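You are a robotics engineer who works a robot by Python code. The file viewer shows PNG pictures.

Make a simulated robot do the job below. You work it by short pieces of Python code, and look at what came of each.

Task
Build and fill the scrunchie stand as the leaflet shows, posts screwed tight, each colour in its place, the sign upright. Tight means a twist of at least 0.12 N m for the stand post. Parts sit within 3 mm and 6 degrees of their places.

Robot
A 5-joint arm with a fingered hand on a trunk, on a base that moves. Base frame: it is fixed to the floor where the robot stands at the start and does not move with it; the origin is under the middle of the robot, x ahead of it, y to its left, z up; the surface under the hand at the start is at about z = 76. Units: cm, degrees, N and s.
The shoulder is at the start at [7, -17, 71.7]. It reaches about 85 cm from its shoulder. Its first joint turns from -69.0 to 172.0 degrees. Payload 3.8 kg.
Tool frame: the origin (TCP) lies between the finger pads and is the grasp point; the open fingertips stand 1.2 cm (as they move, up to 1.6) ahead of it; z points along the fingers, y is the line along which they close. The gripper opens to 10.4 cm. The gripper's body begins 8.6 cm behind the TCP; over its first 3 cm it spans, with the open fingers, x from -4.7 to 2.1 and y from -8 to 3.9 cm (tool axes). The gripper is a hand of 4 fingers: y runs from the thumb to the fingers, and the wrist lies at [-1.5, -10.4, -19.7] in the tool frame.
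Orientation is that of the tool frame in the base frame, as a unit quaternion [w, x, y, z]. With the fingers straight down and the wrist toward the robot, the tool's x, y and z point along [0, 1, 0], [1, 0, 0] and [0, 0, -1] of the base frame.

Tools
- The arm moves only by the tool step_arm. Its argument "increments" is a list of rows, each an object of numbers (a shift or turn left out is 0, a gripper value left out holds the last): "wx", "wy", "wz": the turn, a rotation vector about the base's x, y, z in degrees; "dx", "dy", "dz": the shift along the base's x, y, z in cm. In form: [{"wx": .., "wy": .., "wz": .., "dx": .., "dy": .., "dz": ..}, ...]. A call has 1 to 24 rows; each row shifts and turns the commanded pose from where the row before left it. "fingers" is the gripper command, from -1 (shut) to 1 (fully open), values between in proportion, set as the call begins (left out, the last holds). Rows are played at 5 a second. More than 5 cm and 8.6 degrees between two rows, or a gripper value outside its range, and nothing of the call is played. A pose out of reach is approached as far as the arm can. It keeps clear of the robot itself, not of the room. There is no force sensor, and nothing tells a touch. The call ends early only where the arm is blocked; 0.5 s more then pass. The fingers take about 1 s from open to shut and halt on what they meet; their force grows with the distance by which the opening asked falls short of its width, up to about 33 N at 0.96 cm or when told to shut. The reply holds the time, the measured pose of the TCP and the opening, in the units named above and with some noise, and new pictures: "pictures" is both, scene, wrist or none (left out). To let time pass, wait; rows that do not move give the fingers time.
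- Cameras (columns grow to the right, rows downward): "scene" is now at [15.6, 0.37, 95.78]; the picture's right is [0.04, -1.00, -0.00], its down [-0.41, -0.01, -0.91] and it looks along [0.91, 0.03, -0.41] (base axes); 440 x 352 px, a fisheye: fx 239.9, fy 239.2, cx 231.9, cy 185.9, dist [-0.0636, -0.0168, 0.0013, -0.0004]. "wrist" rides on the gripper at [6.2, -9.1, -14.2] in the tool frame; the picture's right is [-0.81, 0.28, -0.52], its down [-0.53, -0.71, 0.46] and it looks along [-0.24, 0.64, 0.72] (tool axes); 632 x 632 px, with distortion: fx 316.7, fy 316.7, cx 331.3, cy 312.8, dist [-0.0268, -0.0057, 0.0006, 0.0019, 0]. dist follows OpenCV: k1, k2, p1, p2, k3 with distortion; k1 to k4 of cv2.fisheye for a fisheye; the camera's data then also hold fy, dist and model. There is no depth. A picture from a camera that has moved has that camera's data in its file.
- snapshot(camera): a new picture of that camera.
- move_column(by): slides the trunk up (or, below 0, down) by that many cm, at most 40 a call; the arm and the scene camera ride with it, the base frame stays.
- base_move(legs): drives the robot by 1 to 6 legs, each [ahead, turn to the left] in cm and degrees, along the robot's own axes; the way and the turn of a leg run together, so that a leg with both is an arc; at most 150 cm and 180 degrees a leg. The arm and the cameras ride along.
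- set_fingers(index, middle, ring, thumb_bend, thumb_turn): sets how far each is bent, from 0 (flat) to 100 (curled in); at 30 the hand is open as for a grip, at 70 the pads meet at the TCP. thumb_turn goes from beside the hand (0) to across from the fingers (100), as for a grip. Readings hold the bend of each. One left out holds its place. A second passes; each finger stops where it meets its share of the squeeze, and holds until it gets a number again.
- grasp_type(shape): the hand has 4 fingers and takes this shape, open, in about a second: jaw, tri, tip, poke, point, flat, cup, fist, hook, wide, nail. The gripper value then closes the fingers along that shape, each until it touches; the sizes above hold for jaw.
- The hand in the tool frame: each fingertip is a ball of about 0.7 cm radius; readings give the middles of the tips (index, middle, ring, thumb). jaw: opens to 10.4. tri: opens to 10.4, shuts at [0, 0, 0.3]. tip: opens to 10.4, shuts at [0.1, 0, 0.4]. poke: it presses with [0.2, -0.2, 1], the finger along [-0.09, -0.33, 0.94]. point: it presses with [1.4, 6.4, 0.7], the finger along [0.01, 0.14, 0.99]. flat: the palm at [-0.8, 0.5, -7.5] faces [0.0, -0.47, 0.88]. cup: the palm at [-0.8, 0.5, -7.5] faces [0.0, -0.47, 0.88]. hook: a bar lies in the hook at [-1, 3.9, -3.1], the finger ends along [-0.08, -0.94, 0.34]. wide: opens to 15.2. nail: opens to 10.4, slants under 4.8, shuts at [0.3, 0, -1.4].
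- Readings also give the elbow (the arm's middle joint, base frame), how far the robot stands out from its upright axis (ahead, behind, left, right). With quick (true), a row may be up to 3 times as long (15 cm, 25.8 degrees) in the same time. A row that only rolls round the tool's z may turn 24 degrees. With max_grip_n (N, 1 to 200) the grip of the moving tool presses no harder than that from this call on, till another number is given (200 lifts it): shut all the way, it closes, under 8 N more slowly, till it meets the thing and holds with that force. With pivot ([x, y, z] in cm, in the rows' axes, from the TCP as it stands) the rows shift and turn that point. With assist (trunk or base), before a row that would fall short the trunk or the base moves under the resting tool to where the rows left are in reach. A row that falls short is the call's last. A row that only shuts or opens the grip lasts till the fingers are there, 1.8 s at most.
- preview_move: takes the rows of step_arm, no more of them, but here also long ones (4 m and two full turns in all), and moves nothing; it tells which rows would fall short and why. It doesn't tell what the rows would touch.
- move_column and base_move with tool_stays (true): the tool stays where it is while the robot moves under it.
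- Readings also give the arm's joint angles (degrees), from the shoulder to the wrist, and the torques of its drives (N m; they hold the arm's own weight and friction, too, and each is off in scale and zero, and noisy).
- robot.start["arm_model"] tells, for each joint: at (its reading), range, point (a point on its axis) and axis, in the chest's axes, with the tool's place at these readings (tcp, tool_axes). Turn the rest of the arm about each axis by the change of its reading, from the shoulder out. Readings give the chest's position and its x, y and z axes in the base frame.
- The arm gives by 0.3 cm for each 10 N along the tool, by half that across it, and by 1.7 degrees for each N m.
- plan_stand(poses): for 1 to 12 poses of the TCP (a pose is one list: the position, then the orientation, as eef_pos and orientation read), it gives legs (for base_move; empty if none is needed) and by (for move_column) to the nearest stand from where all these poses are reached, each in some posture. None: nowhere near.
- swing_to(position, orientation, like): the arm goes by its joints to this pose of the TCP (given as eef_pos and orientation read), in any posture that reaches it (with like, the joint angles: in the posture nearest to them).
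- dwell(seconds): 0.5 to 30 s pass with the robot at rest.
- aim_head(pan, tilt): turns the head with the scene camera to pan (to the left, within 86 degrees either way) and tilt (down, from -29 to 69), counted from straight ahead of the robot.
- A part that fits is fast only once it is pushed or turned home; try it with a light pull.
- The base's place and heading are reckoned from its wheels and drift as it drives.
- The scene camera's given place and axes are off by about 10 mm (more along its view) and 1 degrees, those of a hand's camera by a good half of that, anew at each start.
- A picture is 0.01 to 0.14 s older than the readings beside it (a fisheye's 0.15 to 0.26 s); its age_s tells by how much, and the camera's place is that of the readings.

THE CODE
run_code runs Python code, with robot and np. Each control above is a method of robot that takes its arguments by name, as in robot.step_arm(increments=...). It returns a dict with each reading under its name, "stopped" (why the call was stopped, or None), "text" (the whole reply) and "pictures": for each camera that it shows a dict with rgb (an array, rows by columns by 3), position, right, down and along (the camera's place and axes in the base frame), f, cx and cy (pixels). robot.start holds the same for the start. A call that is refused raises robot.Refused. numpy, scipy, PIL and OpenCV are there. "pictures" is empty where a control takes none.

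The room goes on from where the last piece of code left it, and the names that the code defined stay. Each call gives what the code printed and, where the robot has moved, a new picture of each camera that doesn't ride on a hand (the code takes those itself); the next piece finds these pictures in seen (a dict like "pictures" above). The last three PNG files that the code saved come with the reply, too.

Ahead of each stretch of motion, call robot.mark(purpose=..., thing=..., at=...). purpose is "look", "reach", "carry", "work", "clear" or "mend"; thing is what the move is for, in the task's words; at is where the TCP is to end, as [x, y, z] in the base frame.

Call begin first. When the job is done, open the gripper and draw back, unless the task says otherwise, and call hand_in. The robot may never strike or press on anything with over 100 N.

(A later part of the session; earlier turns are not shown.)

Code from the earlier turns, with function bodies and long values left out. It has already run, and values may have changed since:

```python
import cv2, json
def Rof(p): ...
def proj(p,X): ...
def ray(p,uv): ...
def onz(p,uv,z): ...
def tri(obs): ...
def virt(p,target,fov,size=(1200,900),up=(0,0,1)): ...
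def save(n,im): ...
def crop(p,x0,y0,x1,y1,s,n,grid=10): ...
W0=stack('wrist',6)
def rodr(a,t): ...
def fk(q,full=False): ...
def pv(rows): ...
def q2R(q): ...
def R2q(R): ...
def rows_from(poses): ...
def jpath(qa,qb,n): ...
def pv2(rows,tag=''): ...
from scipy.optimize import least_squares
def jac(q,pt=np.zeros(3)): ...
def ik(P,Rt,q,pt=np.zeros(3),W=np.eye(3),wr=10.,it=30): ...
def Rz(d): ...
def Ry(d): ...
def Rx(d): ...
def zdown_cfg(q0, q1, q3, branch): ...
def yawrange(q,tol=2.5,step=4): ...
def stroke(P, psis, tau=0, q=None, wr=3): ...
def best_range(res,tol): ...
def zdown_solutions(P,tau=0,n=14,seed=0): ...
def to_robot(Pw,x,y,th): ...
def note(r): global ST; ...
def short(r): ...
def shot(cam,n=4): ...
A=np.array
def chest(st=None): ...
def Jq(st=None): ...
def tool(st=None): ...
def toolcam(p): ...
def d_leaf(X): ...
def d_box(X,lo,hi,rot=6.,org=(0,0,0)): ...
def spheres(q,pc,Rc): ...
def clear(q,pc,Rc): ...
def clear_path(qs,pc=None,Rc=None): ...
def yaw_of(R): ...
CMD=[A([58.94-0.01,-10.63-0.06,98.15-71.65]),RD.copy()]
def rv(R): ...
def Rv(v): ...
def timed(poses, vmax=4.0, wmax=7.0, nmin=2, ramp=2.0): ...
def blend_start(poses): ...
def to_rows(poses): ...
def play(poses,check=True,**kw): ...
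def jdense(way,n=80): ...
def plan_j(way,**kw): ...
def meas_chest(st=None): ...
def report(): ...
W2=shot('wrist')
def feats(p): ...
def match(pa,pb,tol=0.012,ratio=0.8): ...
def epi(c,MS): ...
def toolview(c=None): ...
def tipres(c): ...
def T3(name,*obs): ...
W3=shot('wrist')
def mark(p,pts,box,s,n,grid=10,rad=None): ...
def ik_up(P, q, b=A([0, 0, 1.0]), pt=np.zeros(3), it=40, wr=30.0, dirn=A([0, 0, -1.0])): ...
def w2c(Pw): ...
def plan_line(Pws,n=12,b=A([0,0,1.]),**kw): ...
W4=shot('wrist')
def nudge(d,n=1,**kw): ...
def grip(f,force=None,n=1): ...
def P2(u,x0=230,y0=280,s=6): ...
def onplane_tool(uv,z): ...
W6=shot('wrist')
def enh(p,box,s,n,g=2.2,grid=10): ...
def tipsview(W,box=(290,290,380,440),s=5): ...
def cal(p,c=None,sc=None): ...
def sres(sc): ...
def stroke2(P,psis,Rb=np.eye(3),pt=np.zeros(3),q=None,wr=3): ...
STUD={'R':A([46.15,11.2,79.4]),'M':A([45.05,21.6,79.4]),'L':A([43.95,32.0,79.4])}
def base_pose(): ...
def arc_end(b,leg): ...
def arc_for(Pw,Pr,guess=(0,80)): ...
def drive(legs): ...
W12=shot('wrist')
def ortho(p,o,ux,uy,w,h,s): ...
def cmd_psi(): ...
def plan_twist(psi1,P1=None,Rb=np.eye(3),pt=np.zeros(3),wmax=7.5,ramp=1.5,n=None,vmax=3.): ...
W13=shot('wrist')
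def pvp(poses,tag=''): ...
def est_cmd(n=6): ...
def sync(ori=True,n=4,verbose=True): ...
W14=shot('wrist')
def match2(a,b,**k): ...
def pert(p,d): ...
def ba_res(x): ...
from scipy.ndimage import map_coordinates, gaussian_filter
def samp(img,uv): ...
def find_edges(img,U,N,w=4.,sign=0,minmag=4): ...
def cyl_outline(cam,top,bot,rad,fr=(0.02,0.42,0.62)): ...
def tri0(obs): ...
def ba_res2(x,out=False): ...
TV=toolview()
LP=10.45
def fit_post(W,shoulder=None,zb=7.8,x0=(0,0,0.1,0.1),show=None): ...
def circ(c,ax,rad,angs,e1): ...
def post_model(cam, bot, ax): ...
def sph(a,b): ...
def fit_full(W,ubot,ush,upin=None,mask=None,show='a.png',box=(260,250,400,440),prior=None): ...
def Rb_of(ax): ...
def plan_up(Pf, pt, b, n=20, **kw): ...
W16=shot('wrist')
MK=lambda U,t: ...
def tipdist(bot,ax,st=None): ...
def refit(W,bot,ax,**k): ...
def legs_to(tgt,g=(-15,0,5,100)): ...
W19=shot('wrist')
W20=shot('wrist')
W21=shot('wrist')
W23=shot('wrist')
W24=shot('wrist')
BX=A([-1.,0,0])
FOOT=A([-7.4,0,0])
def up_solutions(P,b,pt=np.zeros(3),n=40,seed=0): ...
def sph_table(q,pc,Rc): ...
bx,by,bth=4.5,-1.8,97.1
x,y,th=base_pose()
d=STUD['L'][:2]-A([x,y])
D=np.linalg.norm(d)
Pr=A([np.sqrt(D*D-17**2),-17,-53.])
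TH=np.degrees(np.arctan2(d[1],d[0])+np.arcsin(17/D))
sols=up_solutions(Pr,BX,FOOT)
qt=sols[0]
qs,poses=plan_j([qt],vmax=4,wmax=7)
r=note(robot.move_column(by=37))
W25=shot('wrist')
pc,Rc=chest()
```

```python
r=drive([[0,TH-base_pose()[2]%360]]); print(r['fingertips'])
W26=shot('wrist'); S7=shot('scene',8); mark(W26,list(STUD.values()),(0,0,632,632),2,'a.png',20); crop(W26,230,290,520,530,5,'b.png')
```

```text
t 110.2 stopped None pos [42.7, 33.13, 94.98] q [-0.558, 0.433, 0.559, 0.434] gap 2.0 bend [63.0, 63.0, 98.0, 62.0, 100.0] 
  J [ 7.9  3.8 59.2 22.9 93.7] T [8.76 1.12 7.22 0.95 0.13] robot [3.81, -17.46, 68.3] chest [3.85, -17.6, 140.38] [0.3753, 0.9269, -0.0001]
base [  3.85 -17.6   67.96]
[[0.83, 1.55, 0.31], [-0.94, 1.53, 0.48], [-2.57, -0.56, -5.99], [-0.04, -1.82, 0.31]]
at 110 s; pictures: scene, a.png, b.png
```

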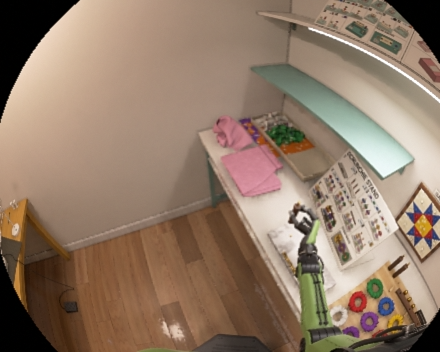

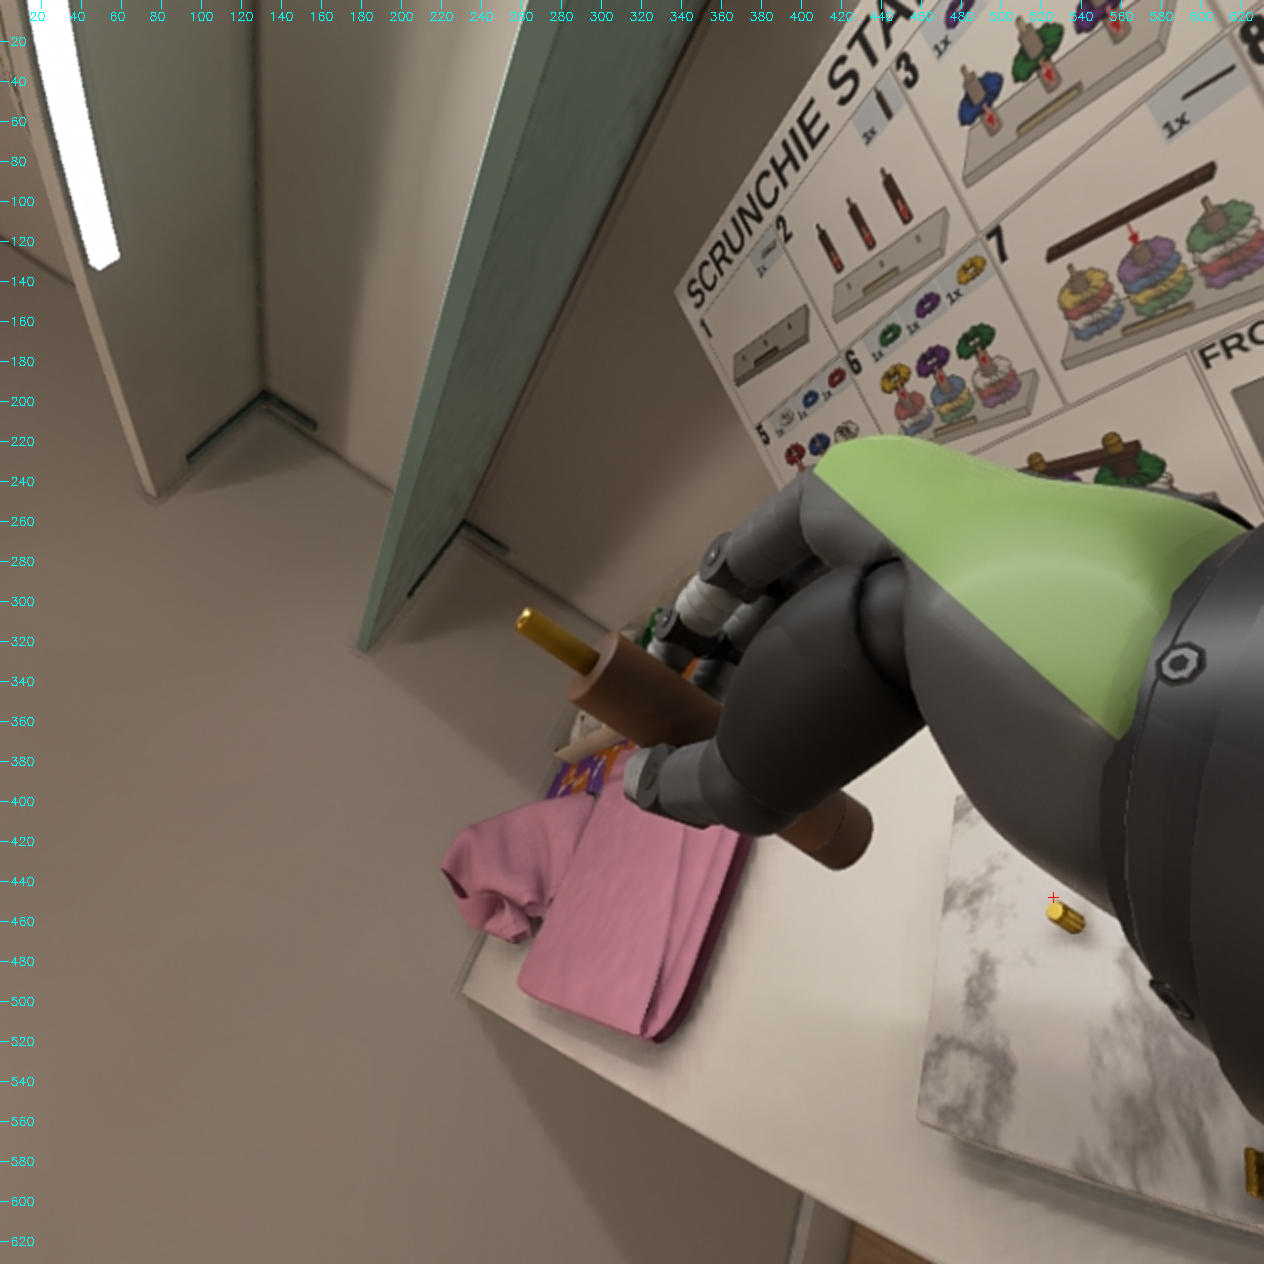

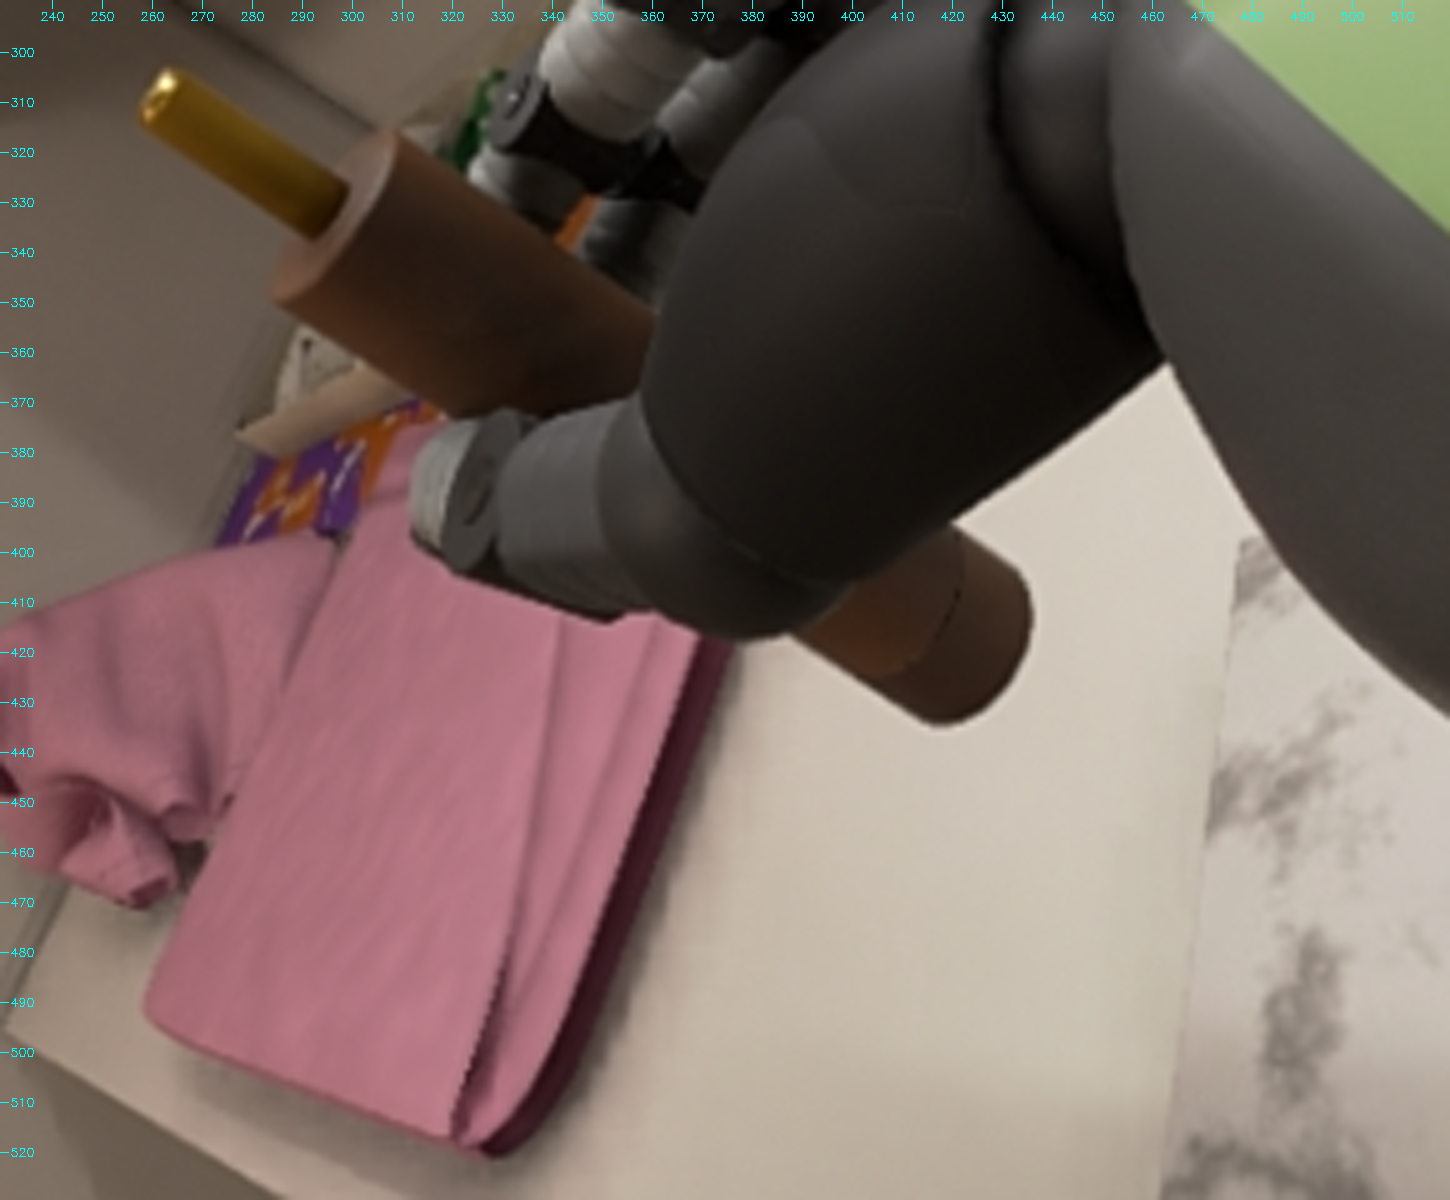

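```python
def fit_gen(W,bot0,ax0,mask,ush=None,upin=None,prior=None,show='a.png',box=(245,290,450,450),sc=6,sign=0,ws=(6,4,2.5,2)):
    img=gaussian_filter(W['rgbf'],(0.5,0.5,0)); ax0=A(ax0,float)/np.linalg.norm(ax0); e1=np.cross(ax0,[0.1,1,0.05]); e1/=np.linalg.norm(e1); e2=np.cross(ax0,e1)
    def geo(x): v=ax0+x[3]*e1+x[4]*e2; return x[:3],v/np.linalg.norm(v)
    def pr(x):
        bot,ax=geo(x); r=[(x[:3]-bot0)/2.]
        if ush is not None: r.append((proj(TV,bot+ax*LP)[0]-ush)/0.6)
        if upin is not None: r.append((proj(TV,bot+ax*(LP+2.33))[0]-upin)/0.6)
        if prior is not None: r.append(prior(bot,ax))
        return np.concatenate(r)
    x=np.r_[bot0,0,0]
    for w in ws:
        U,N,tag=post_model(TV,*geo(x)); E,ok=find_edges(img,U,N,w,sign=sign,minmag=6); ok&=mask(U,tag)
        def res(y):
            U2,N2,_=post_model(TV,*geo(y)); e=((E-U2)*N2).sum(1)[ok]/0.4
            return np.r_[np.sign(e)*np.sqrt(np.log1p(e*e)),pr(y)]
        s=least_squares(res,x); x=s.x
    bot,ax=geo(x); C=np.linalg.inv(s.jac.T@s.jac); p,R=tool(W['st']); R=toolcam(W); p=W['position']-R@A([6.24,-9.14,-14.22])
    print('foot(tool)',bot.round(2),'axis',ax.round(3),'sd',np.sqrt(np.diag(C)).round(3),'res',np.median(np.abs(s.fun)).round(2),ok.sum(),pr(x)[3:].round(1))
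    print('  foot(world)',(p+R@bot).round(2),'lean x,y deg',np.degrees((R@ax)[:2]).round(1))
    if show:
        c=crop(W,*box,sc,show); U,N,tag=post_model(TV,bot,ax)
        for u,o in zip(U,ok): cv2.circle(c,(int((u[0]-box[0]+.5)*sc),int((u[1]-box[1]+.5)*sc)),2,(0,255,0) if o else (255,0,0),-1)
        save(show,c)
    return bot,ax
MKS=lambda U,t:(t==0)|((t==3))|((t>0)&(((U[:,0]<311)&(U[:,1]>345))|((U[:,0]<322)&(U[:,1]<345))|((U[:,0]>391)&(U[:,1]>417))|((U[:,0]>421))))
bot,ax=fit_gen(W26,A([-7.3,-0.2,0.4]),[1,0.03,-0.08],MKS,ush=A([295.7,332]),upin=A([261,308.5]))
tipdist(bot,ax); print(onz(cal(W26),[526.8,454.7],79.65)); crop(W26,505,435,555,480,12,'b.png',5)
```

```text
foot(tool) [-7.43  0.    0.46] axis [ 0.997 -0.012 -0.082] sd [0.032 0.017 0.026 0.011 0.008] res 0.34 39 [0.3 0.4 0.5 0.3]
  foot(world) [42.64 33.6  87.7 ] lean x,y deg [ 0.4 -4.8]
    1.73 8.22 [0.06 1.65 0.53]
    1.7 6.44 [0.07 1.61 0.55]
    6.05 5.38 [-0.5  -0.5  -6.01]
    1.79 7.4 [ 0.02 -1.73  0.46]
[[43.70067997 31.8059786  79.65      ]]
at 110 s; pictures: a.png, b.png
```

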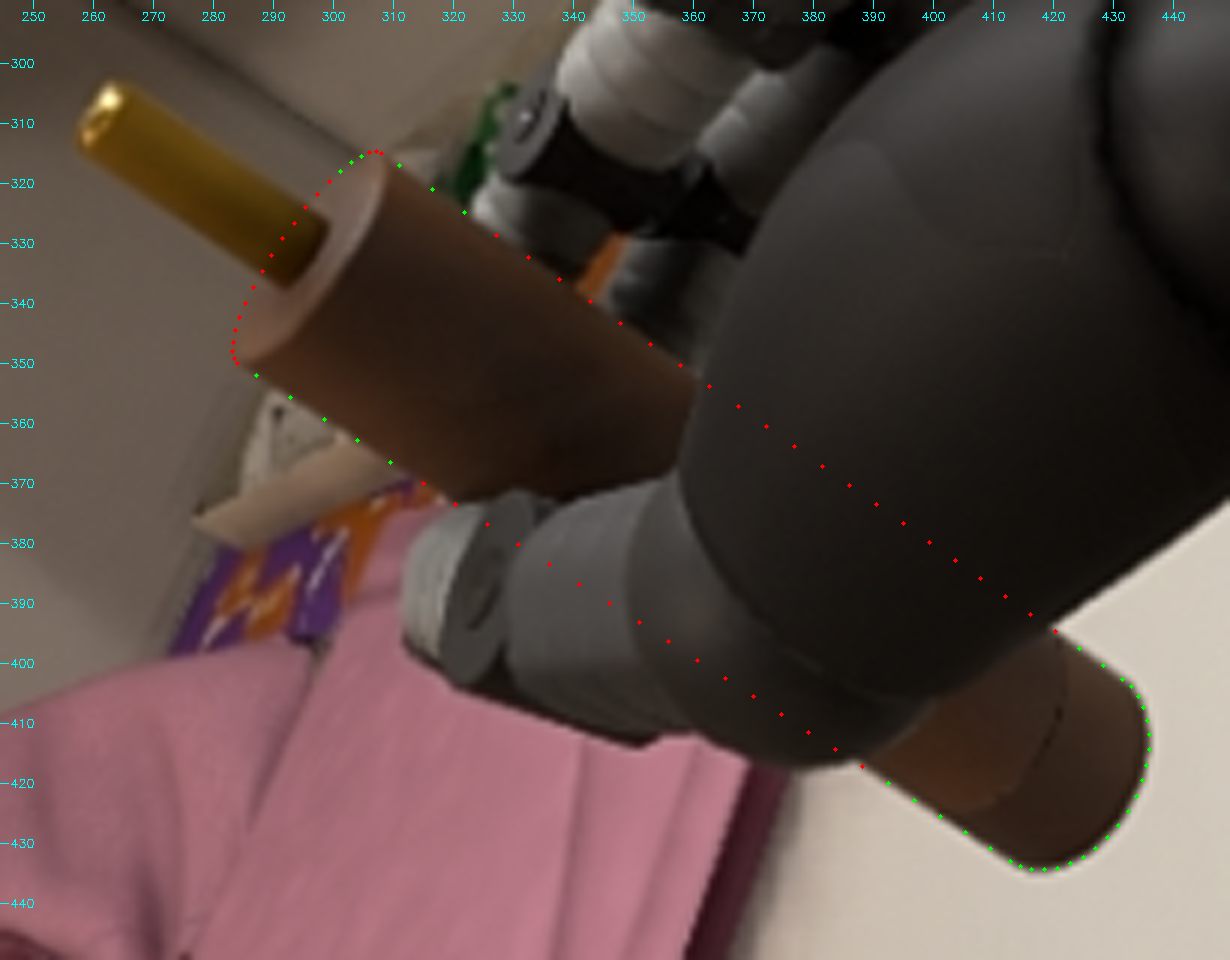

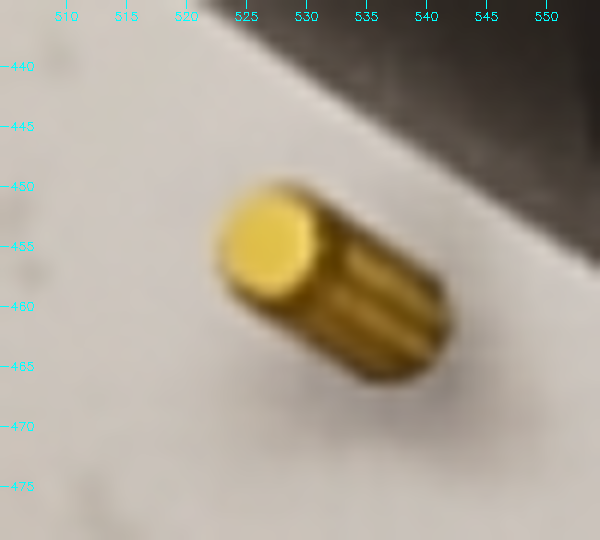

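```python
SL=A([43.7,31.8,79.65]); sync()
qs,poses=plan_up(w2c(SL+[0,0,1.5]),bot,-ax,vmax=1.8,wmax=4); print(len(poses),clear_path(qs)); S_=spheres(qs[-1],*chest()); print(S_[7:].round(1))
r=play(poses); short(r); print(r['fingertips'])
W27=shot('wrist'); bot,ax=fit_gen(W27,bot,ax,MKS,box=(245,290,480,460)); crop(W27,400,390,480,460,12,'b.png',5)
```

```text
sync: cmd-mine [-0.02  0.03  0.25] meas-cmd [ 0.   -0.   -0.04]
IK worst [0. 0.] end q [13.8  4.4 39.1 32.8 92.1] psi -54.3
6 {'leaf': 13.5, 'green': 22.9, 'upper': 41.6, 'wall': 42.0, 'table': 3.3}
[[36.4  6.6 92.7  5.5]
 [38.3 10.3 88.8  5.5]
 [40.6 15.4 88.4  4.5]
 [43.3 21.  88.3  4.5]
 [47.4 25.6 87.9  3.7]
 [38.4 15.8 96.1  3.2]
 [41.  26.2 89.1  2. ]
 [48.8 30.  87.8  2.8]]
t 111.7 stopped None pos [43.81, 31.94, 88.64] q [-0.536, 0.46, 0.575, 0.413] gap 1.73 bend [63.0, 63.0, 100.0, 63.0, 100.0] 
  J [13.5  4.5 39.9 32.2 92.3] T [8.92 1.9  6.1  1.   0.18] robot [3.81, -17.46, 68.3] chest [3.85, -17.6, 140.38] [0.3753, 0.9269, -0.0001]
[[0.82, 1.48, 0.45], [-0.85, 1.65, 0.46], [-2.48, -0.47, -6.37], [-0.04, -1.82, 0.31]]
foot(tool) [-7.42  0.01  0.5 ] axis [ 0.995 -0.023 -0.094] sd [0.028 0.016 0.023 0.01  0.008] res 0.3 47 []
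  foot(world) [43.78 31.63 81.13] lean x,y deg [-0.2 -0.8]
at 112 s; pictures: scene, a.png, b.png
```

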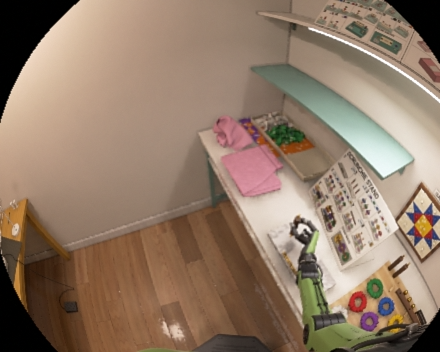

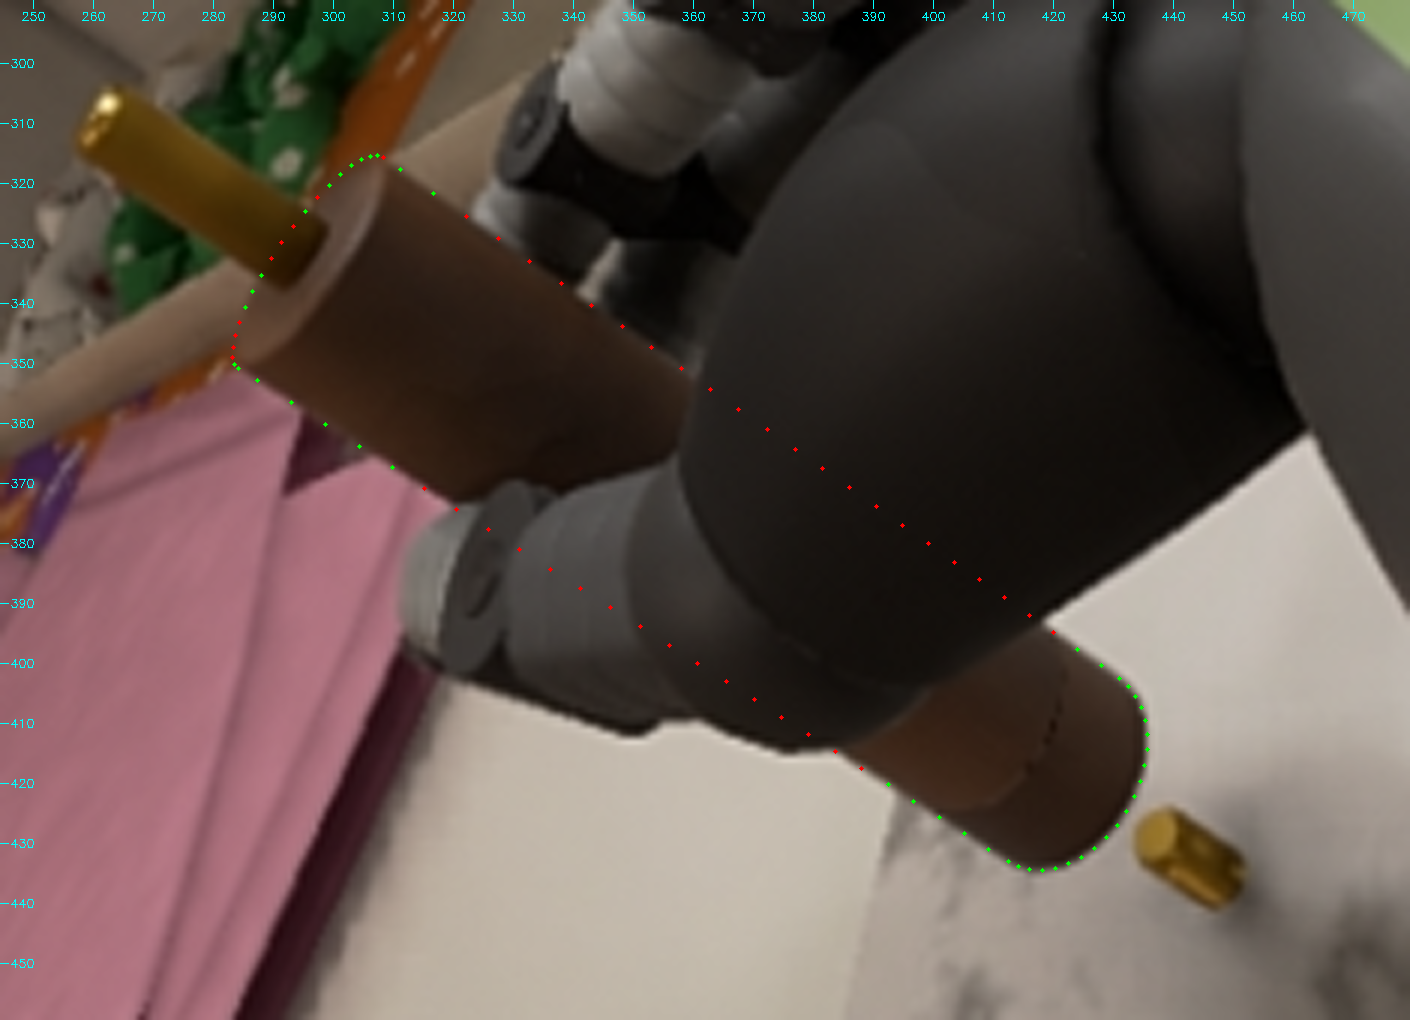

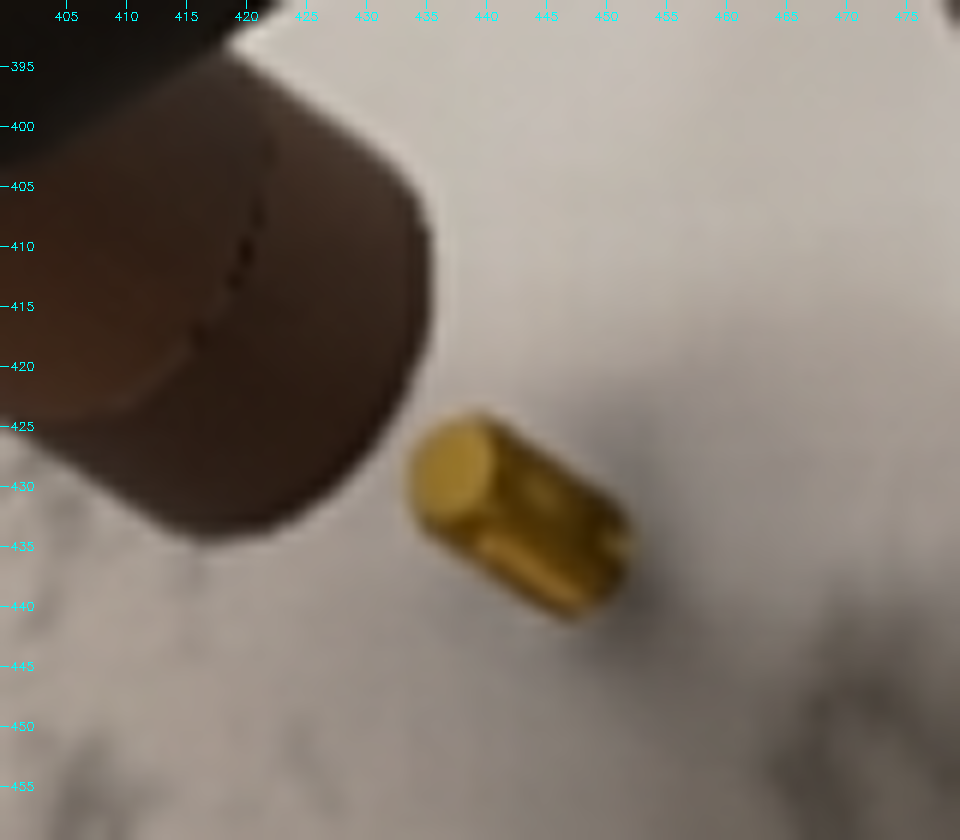

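```python
X=T3('L',(W26,(526.8,454.7)),(W27,(437.1,428.6)))
for z in (79.5,79.65,79.8): print(z,onz(cal(W27),[437.1,428.6],z).round(2),onz(cal(W26),[526.8,454.7],z).round(2))
def camtool(W):
    R=toolcam(W); return W['position']-R@A([6.24,-9.14,-14.22]),R
p,R=camtool(W27); print(p,tool()[0],p+R@bot); sync()
```

```text
L [44.17 32.76 78.31] [[0.1, -0.3], [-0.1, 0.3]]
79.5 [[43.74 31.62 79.5 ]] [[43.75 31.91 79.5 ]]
79.65 [[43.68 31.48 79.65]] [[43.7  31.81 79.65]]
79.8 [[43.63 31.33 79.8 ]] [[43.65 31.7  79.8 ]]
[43.85891848 31.76148737 88.57249144] [43.81 31.94 88.64] [43.78263757 31.62676952 81.13481746]
sync: cmd-mine [-0.01 -0.03  0.03] meas-cmd [ 0.01 -0.04  0.02]
at 112 s; pictures: scene
```

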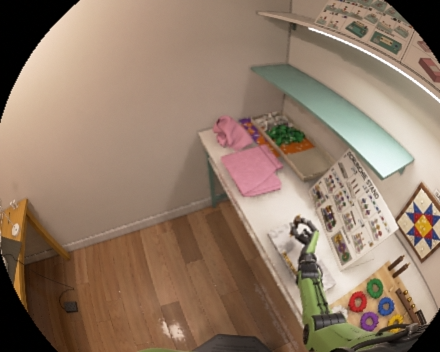

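```python
T3('sh',(W19,(181,444.3)),(W20,(249,379.2)),(W21,(288,339.3))); T3('sh',(W20,(249,379.2)),(W21,(288,339.3)))
T3('pin',(W19,(166,437.7)),(W20,(220,365.7)),(W21,(252,319.5)));T3('pin',(W20,(220,365.7)),(W21,(252,319.5)))
for a,b in ((W19,W20),(W20,W21),(W21,W23),(W23,W24),(W26,W27)):
    m=match2(a,b,tol=0.006); Xs=A([tri0([(cal(a),u[:2]),(cal(b),u[2:])]) for u in m]); 
    if a is W26:
        k=(Xs[:,0]<52)&(Xs[:,0]>35)&(Xs[:,1]<39)&(Xs[:,1]>20); print('marble',np.sort(Xs[k,2]).round(1))
    else:
        k=np.abs(Xs[:,2])<3; print(k.sum(),np.percentile(Xs[k,2],[25,50,75]).round(2) if k.sum() else '')
for a,b in ((W12,W13),(W13,W14),(W12,W14),(W14,W16),(W0,W2),(W3,W4),(W4,W6)):
    m=match2(a,b,tol=0.006); Xs=A([tri0([(cal(a),u[:2]),(cal(b),u[2:])]) for u in m]); Y=(Xs-[45.2,21.5,0])@Rz(5.9)
    k=(Y[:,0]>-8)&(Y[:,0]<5.5)&(np.abs(Y[:,1])<16)&(np.abs(Xs[:,2]-78.3)<1); k2=(Xs[:,1]<3)&(Xs[:,0]>42)&(Xs[:,0]<85)&(np.abs(Xs[:,2]-76.7)<.8)
    print('marble',k.sum(),np.percentile(Xs[k,2],[25,50,75]).round(2) if k.sum() else '','board',k2.sum(),np.percentile(Xs[k2,2],[25,50,75]).round(2) if k2.sum() else '')
```

```text
sh [-25.82  23.11   1.44] [[0.3, 0.0], [-1.1, 0.3], [0.7, -0.4]]
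sh [-26.18  23.06   0.84] [[-0.2, -0.2], [0.3, 0.3]]
pin [-24.46  21.19   1.58] [[0.6, 0.3], [-0.9, -0.3], [-0.5, -0.6]]
pin [-24.57  21.2    1.4 ] [[-0.1, -0.1], [0.2, 0.1]]
50 [0.19 0.33 0.52]
104 [0.07 0.15 0.34]
108 [0.45 0.62 0.82]
40 [-0.01  0.05  0.12]
marble [70.4 76.5 76.6 76.8 76.9 76.9 76.9 77.  77.  77.  77.  77.  77.1 77.1
 77.1 77.1 77.1 77.1 77.1 77.1 77.1 77.1 77.1 77.1 77.1 77.1 77.1 77.1
 77.1 77.1 77.2 77.2 77.2 77.2 77.2 77.2 77.2 77.3 77.3 77.4 77.4 97.2
 97.6]
marble 110 [78.89 78.95 79.01] board 0 
marble 89 [78.09 78.11 78.12] board 0 
marble 68 [78.48 78.5  78.52] board 0 
marble 40 [78.61 78.7  78.74] board 0 
marble 0  board 12 [76.5  76.8  77.18]
marble 0  board 13 [76.31 76.98 77.14]
marble 0  board 8 [76.8  77.09 77.16]
at 112 s; pictures: none, as the robot has not moved
```

```python
robot.mark(purpose='carry',thing='stand post',at=[43.8,31.9,86.7])
r=note(robot.move_column(by=-2.0)); short(r); print(r['fingertips'])
W28=shot('wrist'); bot,ax=fit_gen(W28,bot,ax,MKS,box=(245,290,480,460)); crop(W28,390,380,470,450,12,'b.png',5)
```

```text
t 112.7 stopped None pos [43.84, 31.77, 86.68] q [-0.536, 0.459, 0.575, 0.414] gap 1.88 bend [63.0, 63.0, 100.0, 62.0, 100.0] 
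  J [13.9  4.5 38.9 32.9 92.3] T [8.99 1.02 5.29 0.68 0.05] robot [3.81, -17.46, 68.3] chest [3.72, -17.69, 138.56] [0.3753, 0.9269, 0.0003]
[[0.85, 1.51, 0.37], [-0.91, 1.59, 0.38], [-2.45, -0.48, -6.3], [0.1, -1.74, 0.26]]
foot(tool) [-7.35  0.02  0.62] axis [ 0.993 -0.018 -0.117] sd [0.024 0.015 0.022 0.008 0.006] res 0.28 49 []
  foot(world) [43.74 31.94 79.42] lean x,y deg [ 0.4 -2.1]
at 113 s; pictures: scene, a.png, b.png
```

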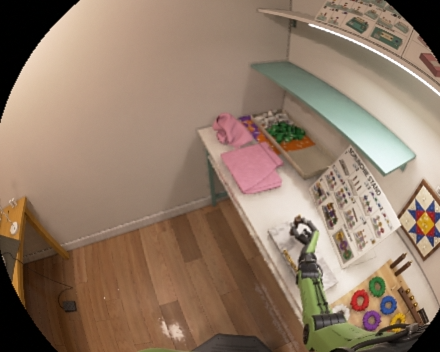

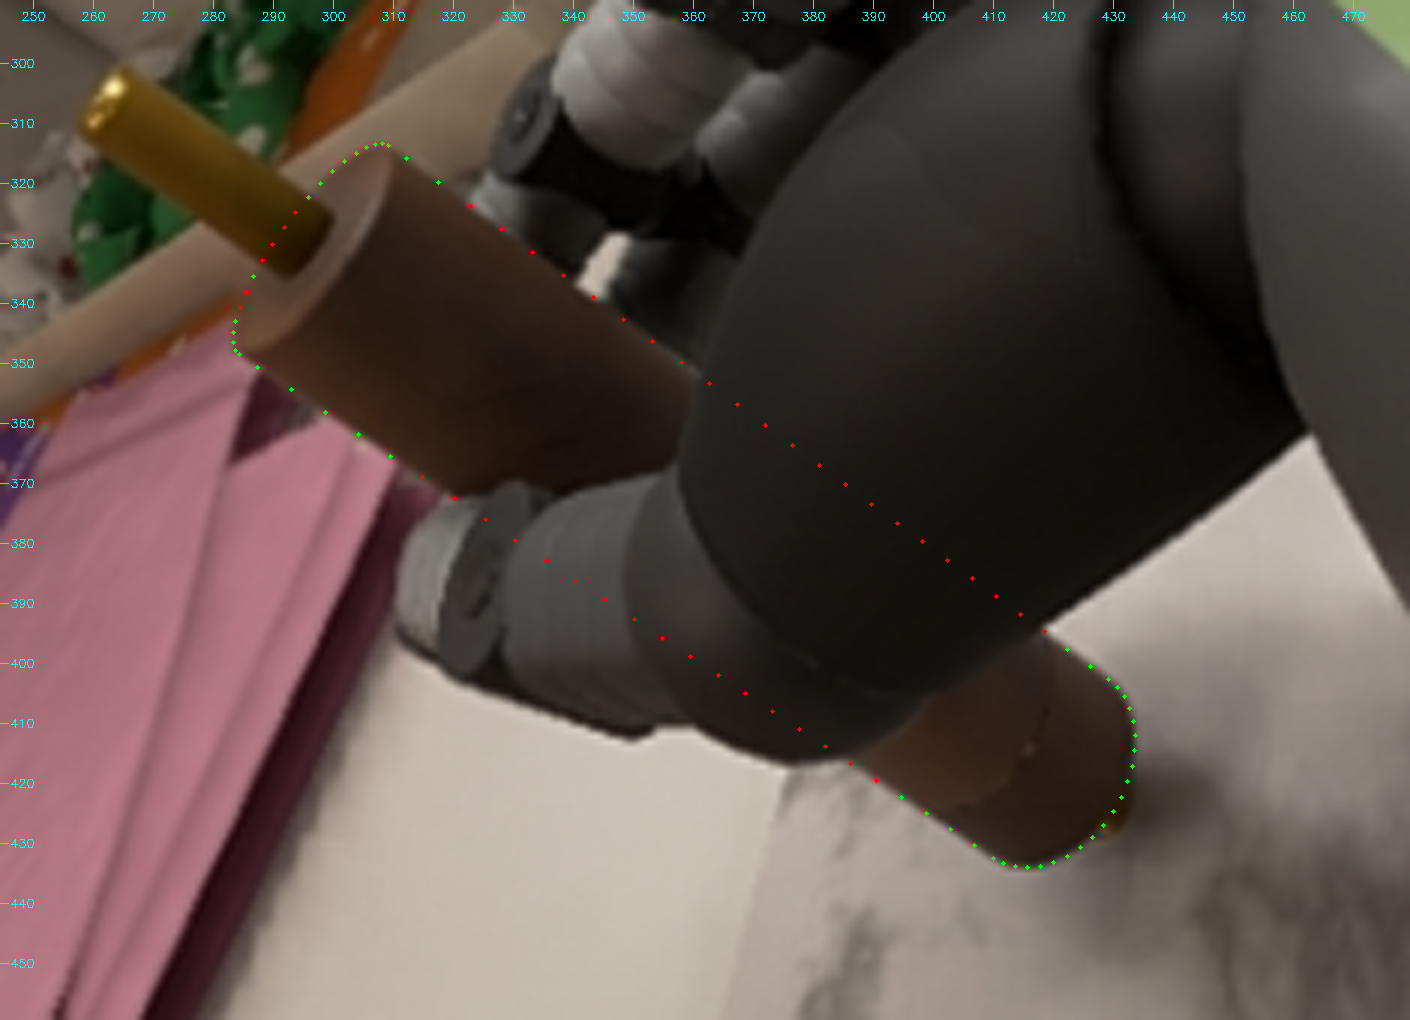

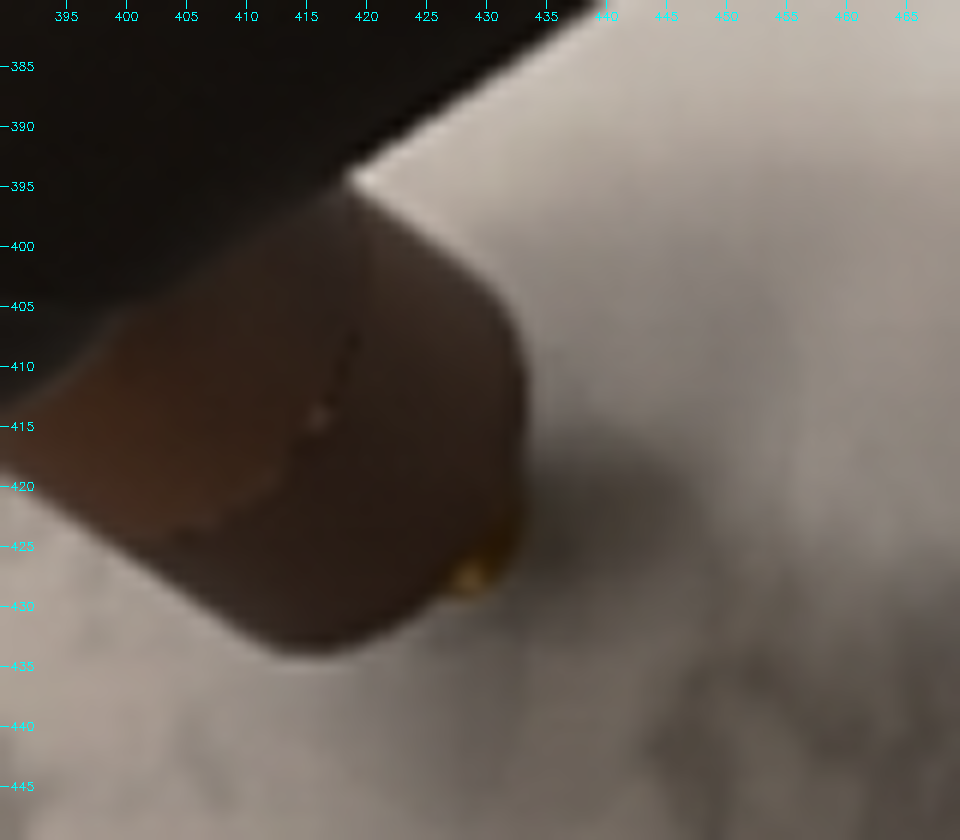

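```python
def plane_reg(Wa,Wb,z,poly,cams=None,dof=6):
    # refine Wb's camera pose so the plane texture inside poly (world xy) matches Wa
    xs=np.arange(poly[0],poly[1],0.08); ys=np.arange(poly[2],poly[3],0.08); X=np.stack(np.meshgrid(xs,ys),-1).reshape(-1,2); X=np.c_[X,np.full(len(X),z)]
    ca,cb=cams or (cal(Wa),cal(Wb))
    def hp(W): g=W['rgbf'].mean(2); return (gaussian_filter(g,0.8)/gaussian_filter(g,5)-1)[...,None]
    ia,ib=hp(Wa),hp(Wb); ua,ub=proj(ca,X),proj(cb,X)
    def good(W,u):
        m=cv2.erode((W['rgbf'].mean(2)>95).astype(np.uint8),np.ones((21,21))); ok=(u>12).all(1)&(u<620).all(1); ok[ok]=m[u[ok,1].astype(int),u[ok,0].astype(int)]>0; return ok
    ok=good(Wa,ua)&good(Wb,ub); X=X[ok]; va=samp(ia,ua[ok])[:,0]
    s=least_squares(lambda d:np.r_[(samp(ib,proj(pert(cb,d),X))[:,0]-va)/0.05,d[:3]/0.08,d[3:]/0.3],np.zeros(6),loss='soft_l1',diff_step=None,x_scale=0.1)
    print('reg',s.x.round(2),len(X),np.corrcoef(samp(ib,proj(pert(cb,s.x),X))[:,0],va)[0,1].round(2)); return pert(cb,s.x)
for zt in (79.45,79.65):
    cb=plane_reg(W27,W28,zt-1.2,(37,50,22,37)); St=onz(cal(W27),[437.1,428.6],zt)[0]
    Rt=Rof(cb)@Rof(TV).T; pt_=cb['position']-Rt@TV['position']
    print('stud top',St.round(2),'foot',(pt_+Rt@bot).round(2),'stud base px',proj(cb,St-[0,0,1.2]).round(1),proj(cal(W27),St-[0,0,1.2]).round(1))
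```

```text
reg [ 0.01 -0.   -0.06  0.06 -0.21 -0.18] 6844 0.97
stud top [43.76 31.67 79.45] foot [43.81 31.73 79.25] stud base px [[429.3 424.4]] [[448.3 436.1]]
reg [-0.01  0.01 -0.05  0.06 -0.19 -0.16] 6923 0.97
stud top [43.68 31.48 79.65] foot [43.81 31.74 79.26] stud base px [[429.5 424.5]] [[448.5 436.2]]
at 113 s; pictures: none, as the robot has not moved
```

```python
sync()
r=nudge([-0.03,0.22,-0.4],n=2); short(r); print(r['fingertips'])
W29=shot('wrist'); bot,ax=fit_gen(W29,bot,ax,MKS,box=(245,290,480,460)); crop(W29,390,380,470,450,12,'b.png',5)
cb=plane_reg(W27,W29,78.25,(37,50,22,37)); Rt=Rof(cb)@Rof(TV).T; pt_=cb['position']-Rt@TV['position']; print('foot',(pt_+Rt@bot).round(2))
```

```text
sync: cmd-mine [ 0.05 -0.11 -0.22] meas-cmd [-0.08 -0.1   0.08]
t 113.6 stopped None pos [43.79, 32.0, 86.12] q [-0.535, 0.46, 0.574, 0.415] gap 1.59 bend [63.0, 63.0, 97.0, 64.0, 100.0] 
  J [15.2  4.3 35.6 34.8 92. ] T [9.07 0.76 6.26 0.8  0.13] robot [3.81, -17.46, 68.3] chest [3.76, -17.67, 138.55] [0.3753, 0.9269, 0.0001]
[[0.85, 1.51, 0.37], [-0.91, 1.59, 0.38], [-2.54, -0.88, -5.83], [-0.02, -1.67, 0.31]]
foot(tool) [-7.15 -0.02  0.31] axis [ 0.964 -0.135 -0.23 ] sd [0.096 0.054 0.081 0.018 0.013] res 0.71 40 []
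  foot(world) [43.76 31.8  79.16] lean x,y deg [ -4.6 -10. ]
reg [-0.03  0.03 -0.05  0.02 -0.19 -0.13] 6075 0.97
foot [43.79 31.6  79.03]
at 114 s; pictures: scene, a.png, b.png
```

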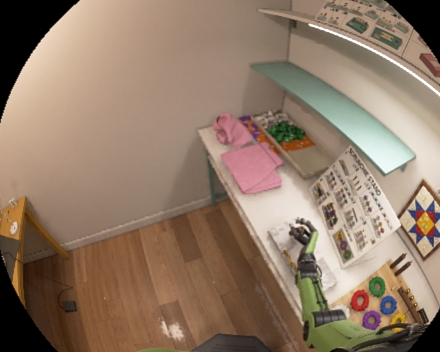

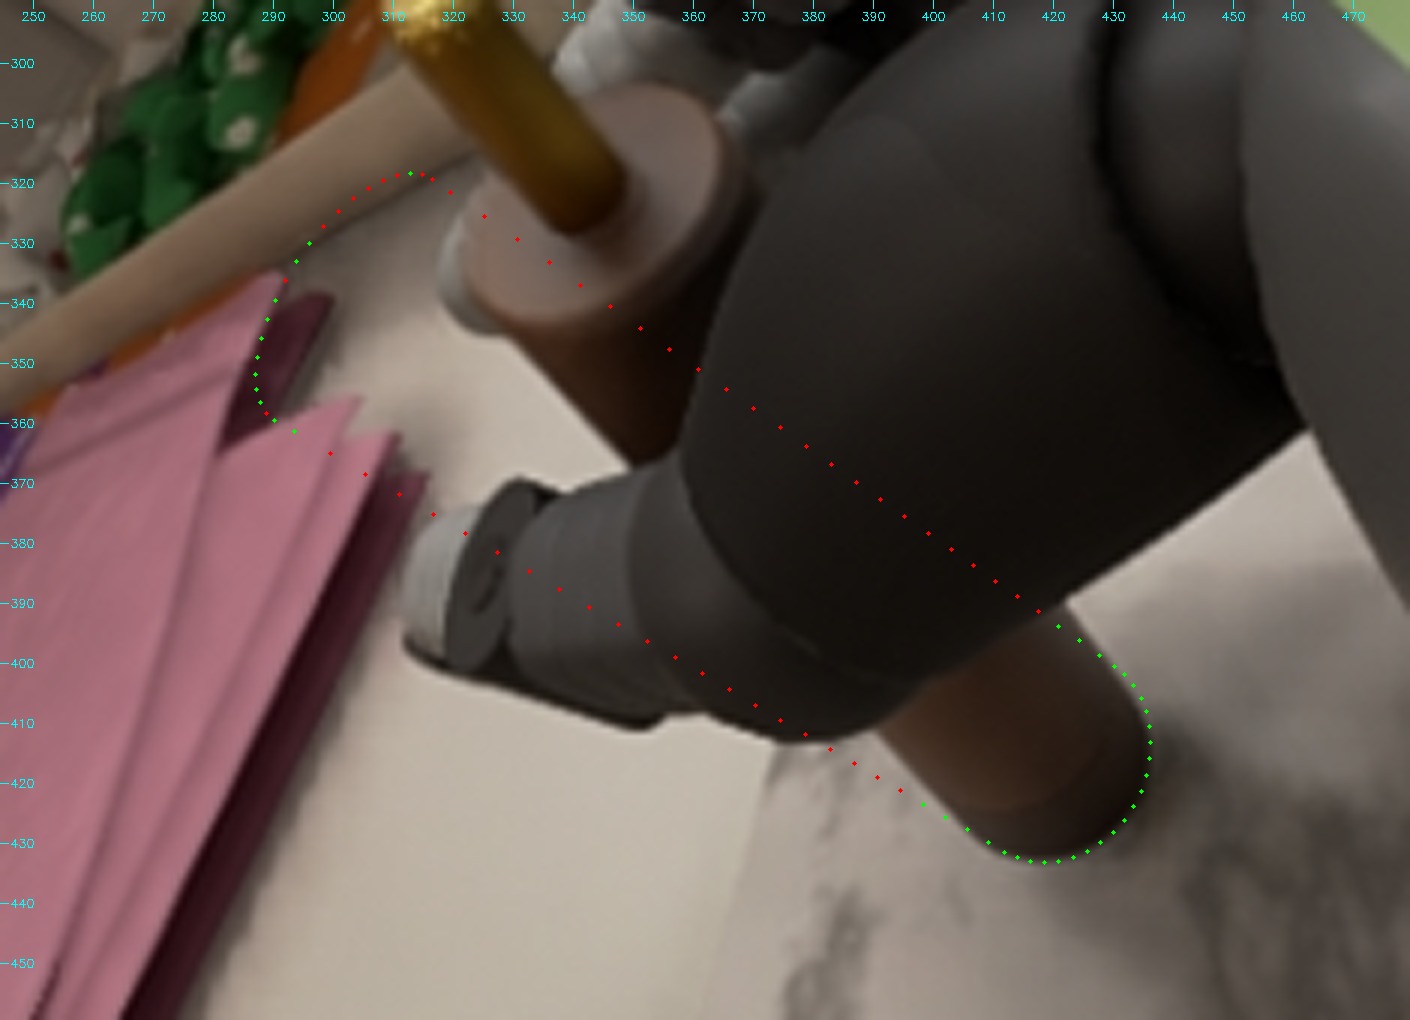

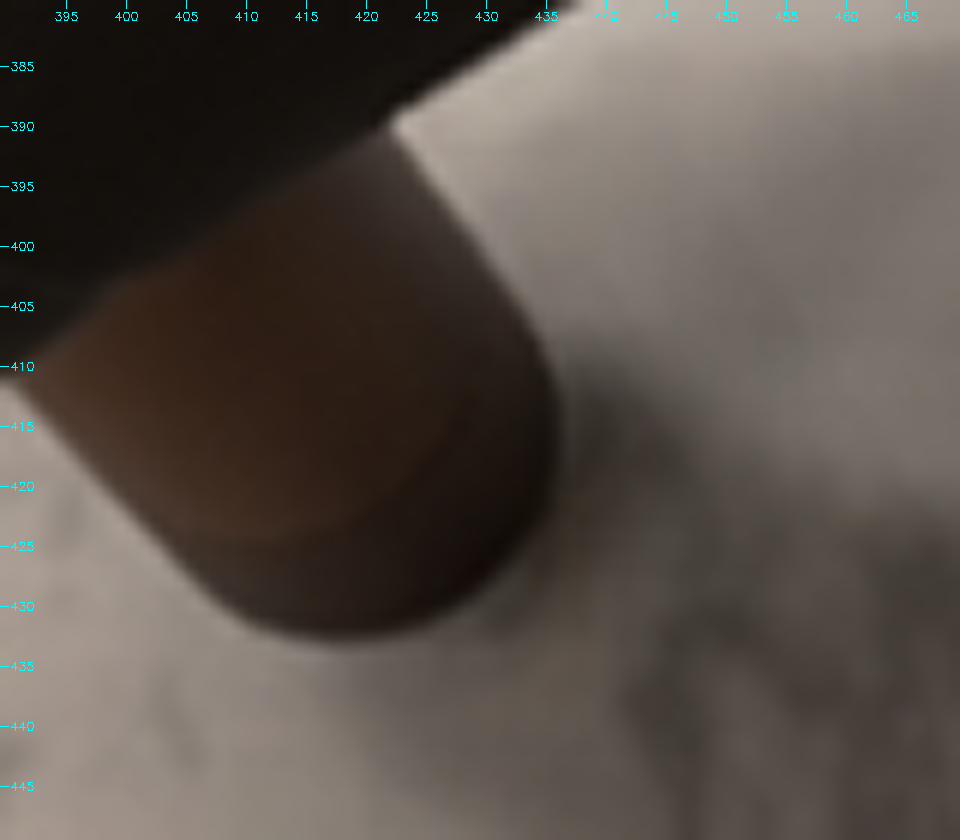

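```python
MK2=lambda U,t:(t==0)|((t>0)&(t<3)&(((U[:,0]<352)&(U[:,1]>346)&(U[:,1]<364))|((U[:,1]>412)&(U[:,0]<410))|((U[:,0]>423))))
bot,ax=fit_gen(W29,A([-7.1,0,0.3]),[0.9,0,-0.42],MK2,ush=A([343.5,322.5]),box=(290,260,480,460),ws=(8,5,2.5,2))
tipdist(bot,ax); print((pt_+Rt@bot).round(2)); enh(W29,(280,230,480,460),5,'b.png')
S8=shot('scene',8); crop(S8,270,200,340,270,12,'c.png')
```

```text
foot(tool) [-7.11 -0.02  0.44] axis [ 0.881 -0.102 -0.462] sd [0.08  0.049 0.078 0.006 0.006] res 0.23 36 [-0.2  0.2]
  foot(world) [43.73 31.93 79.19] lean x,y deg [  0.4 -22.9]
    4.27 6.89 [1.89 2.23 3.12]
    3.56 5.32 [1.51 2.15 2.4 ]
    3.43 7.01 [-1.61 -0.15 -3.03]
    3.34 6.47 [ 1.39 -0.99  2.87]
[43.76 31.73 79.05]
at 114 s; pictures: a.png, b.png, c.png
```

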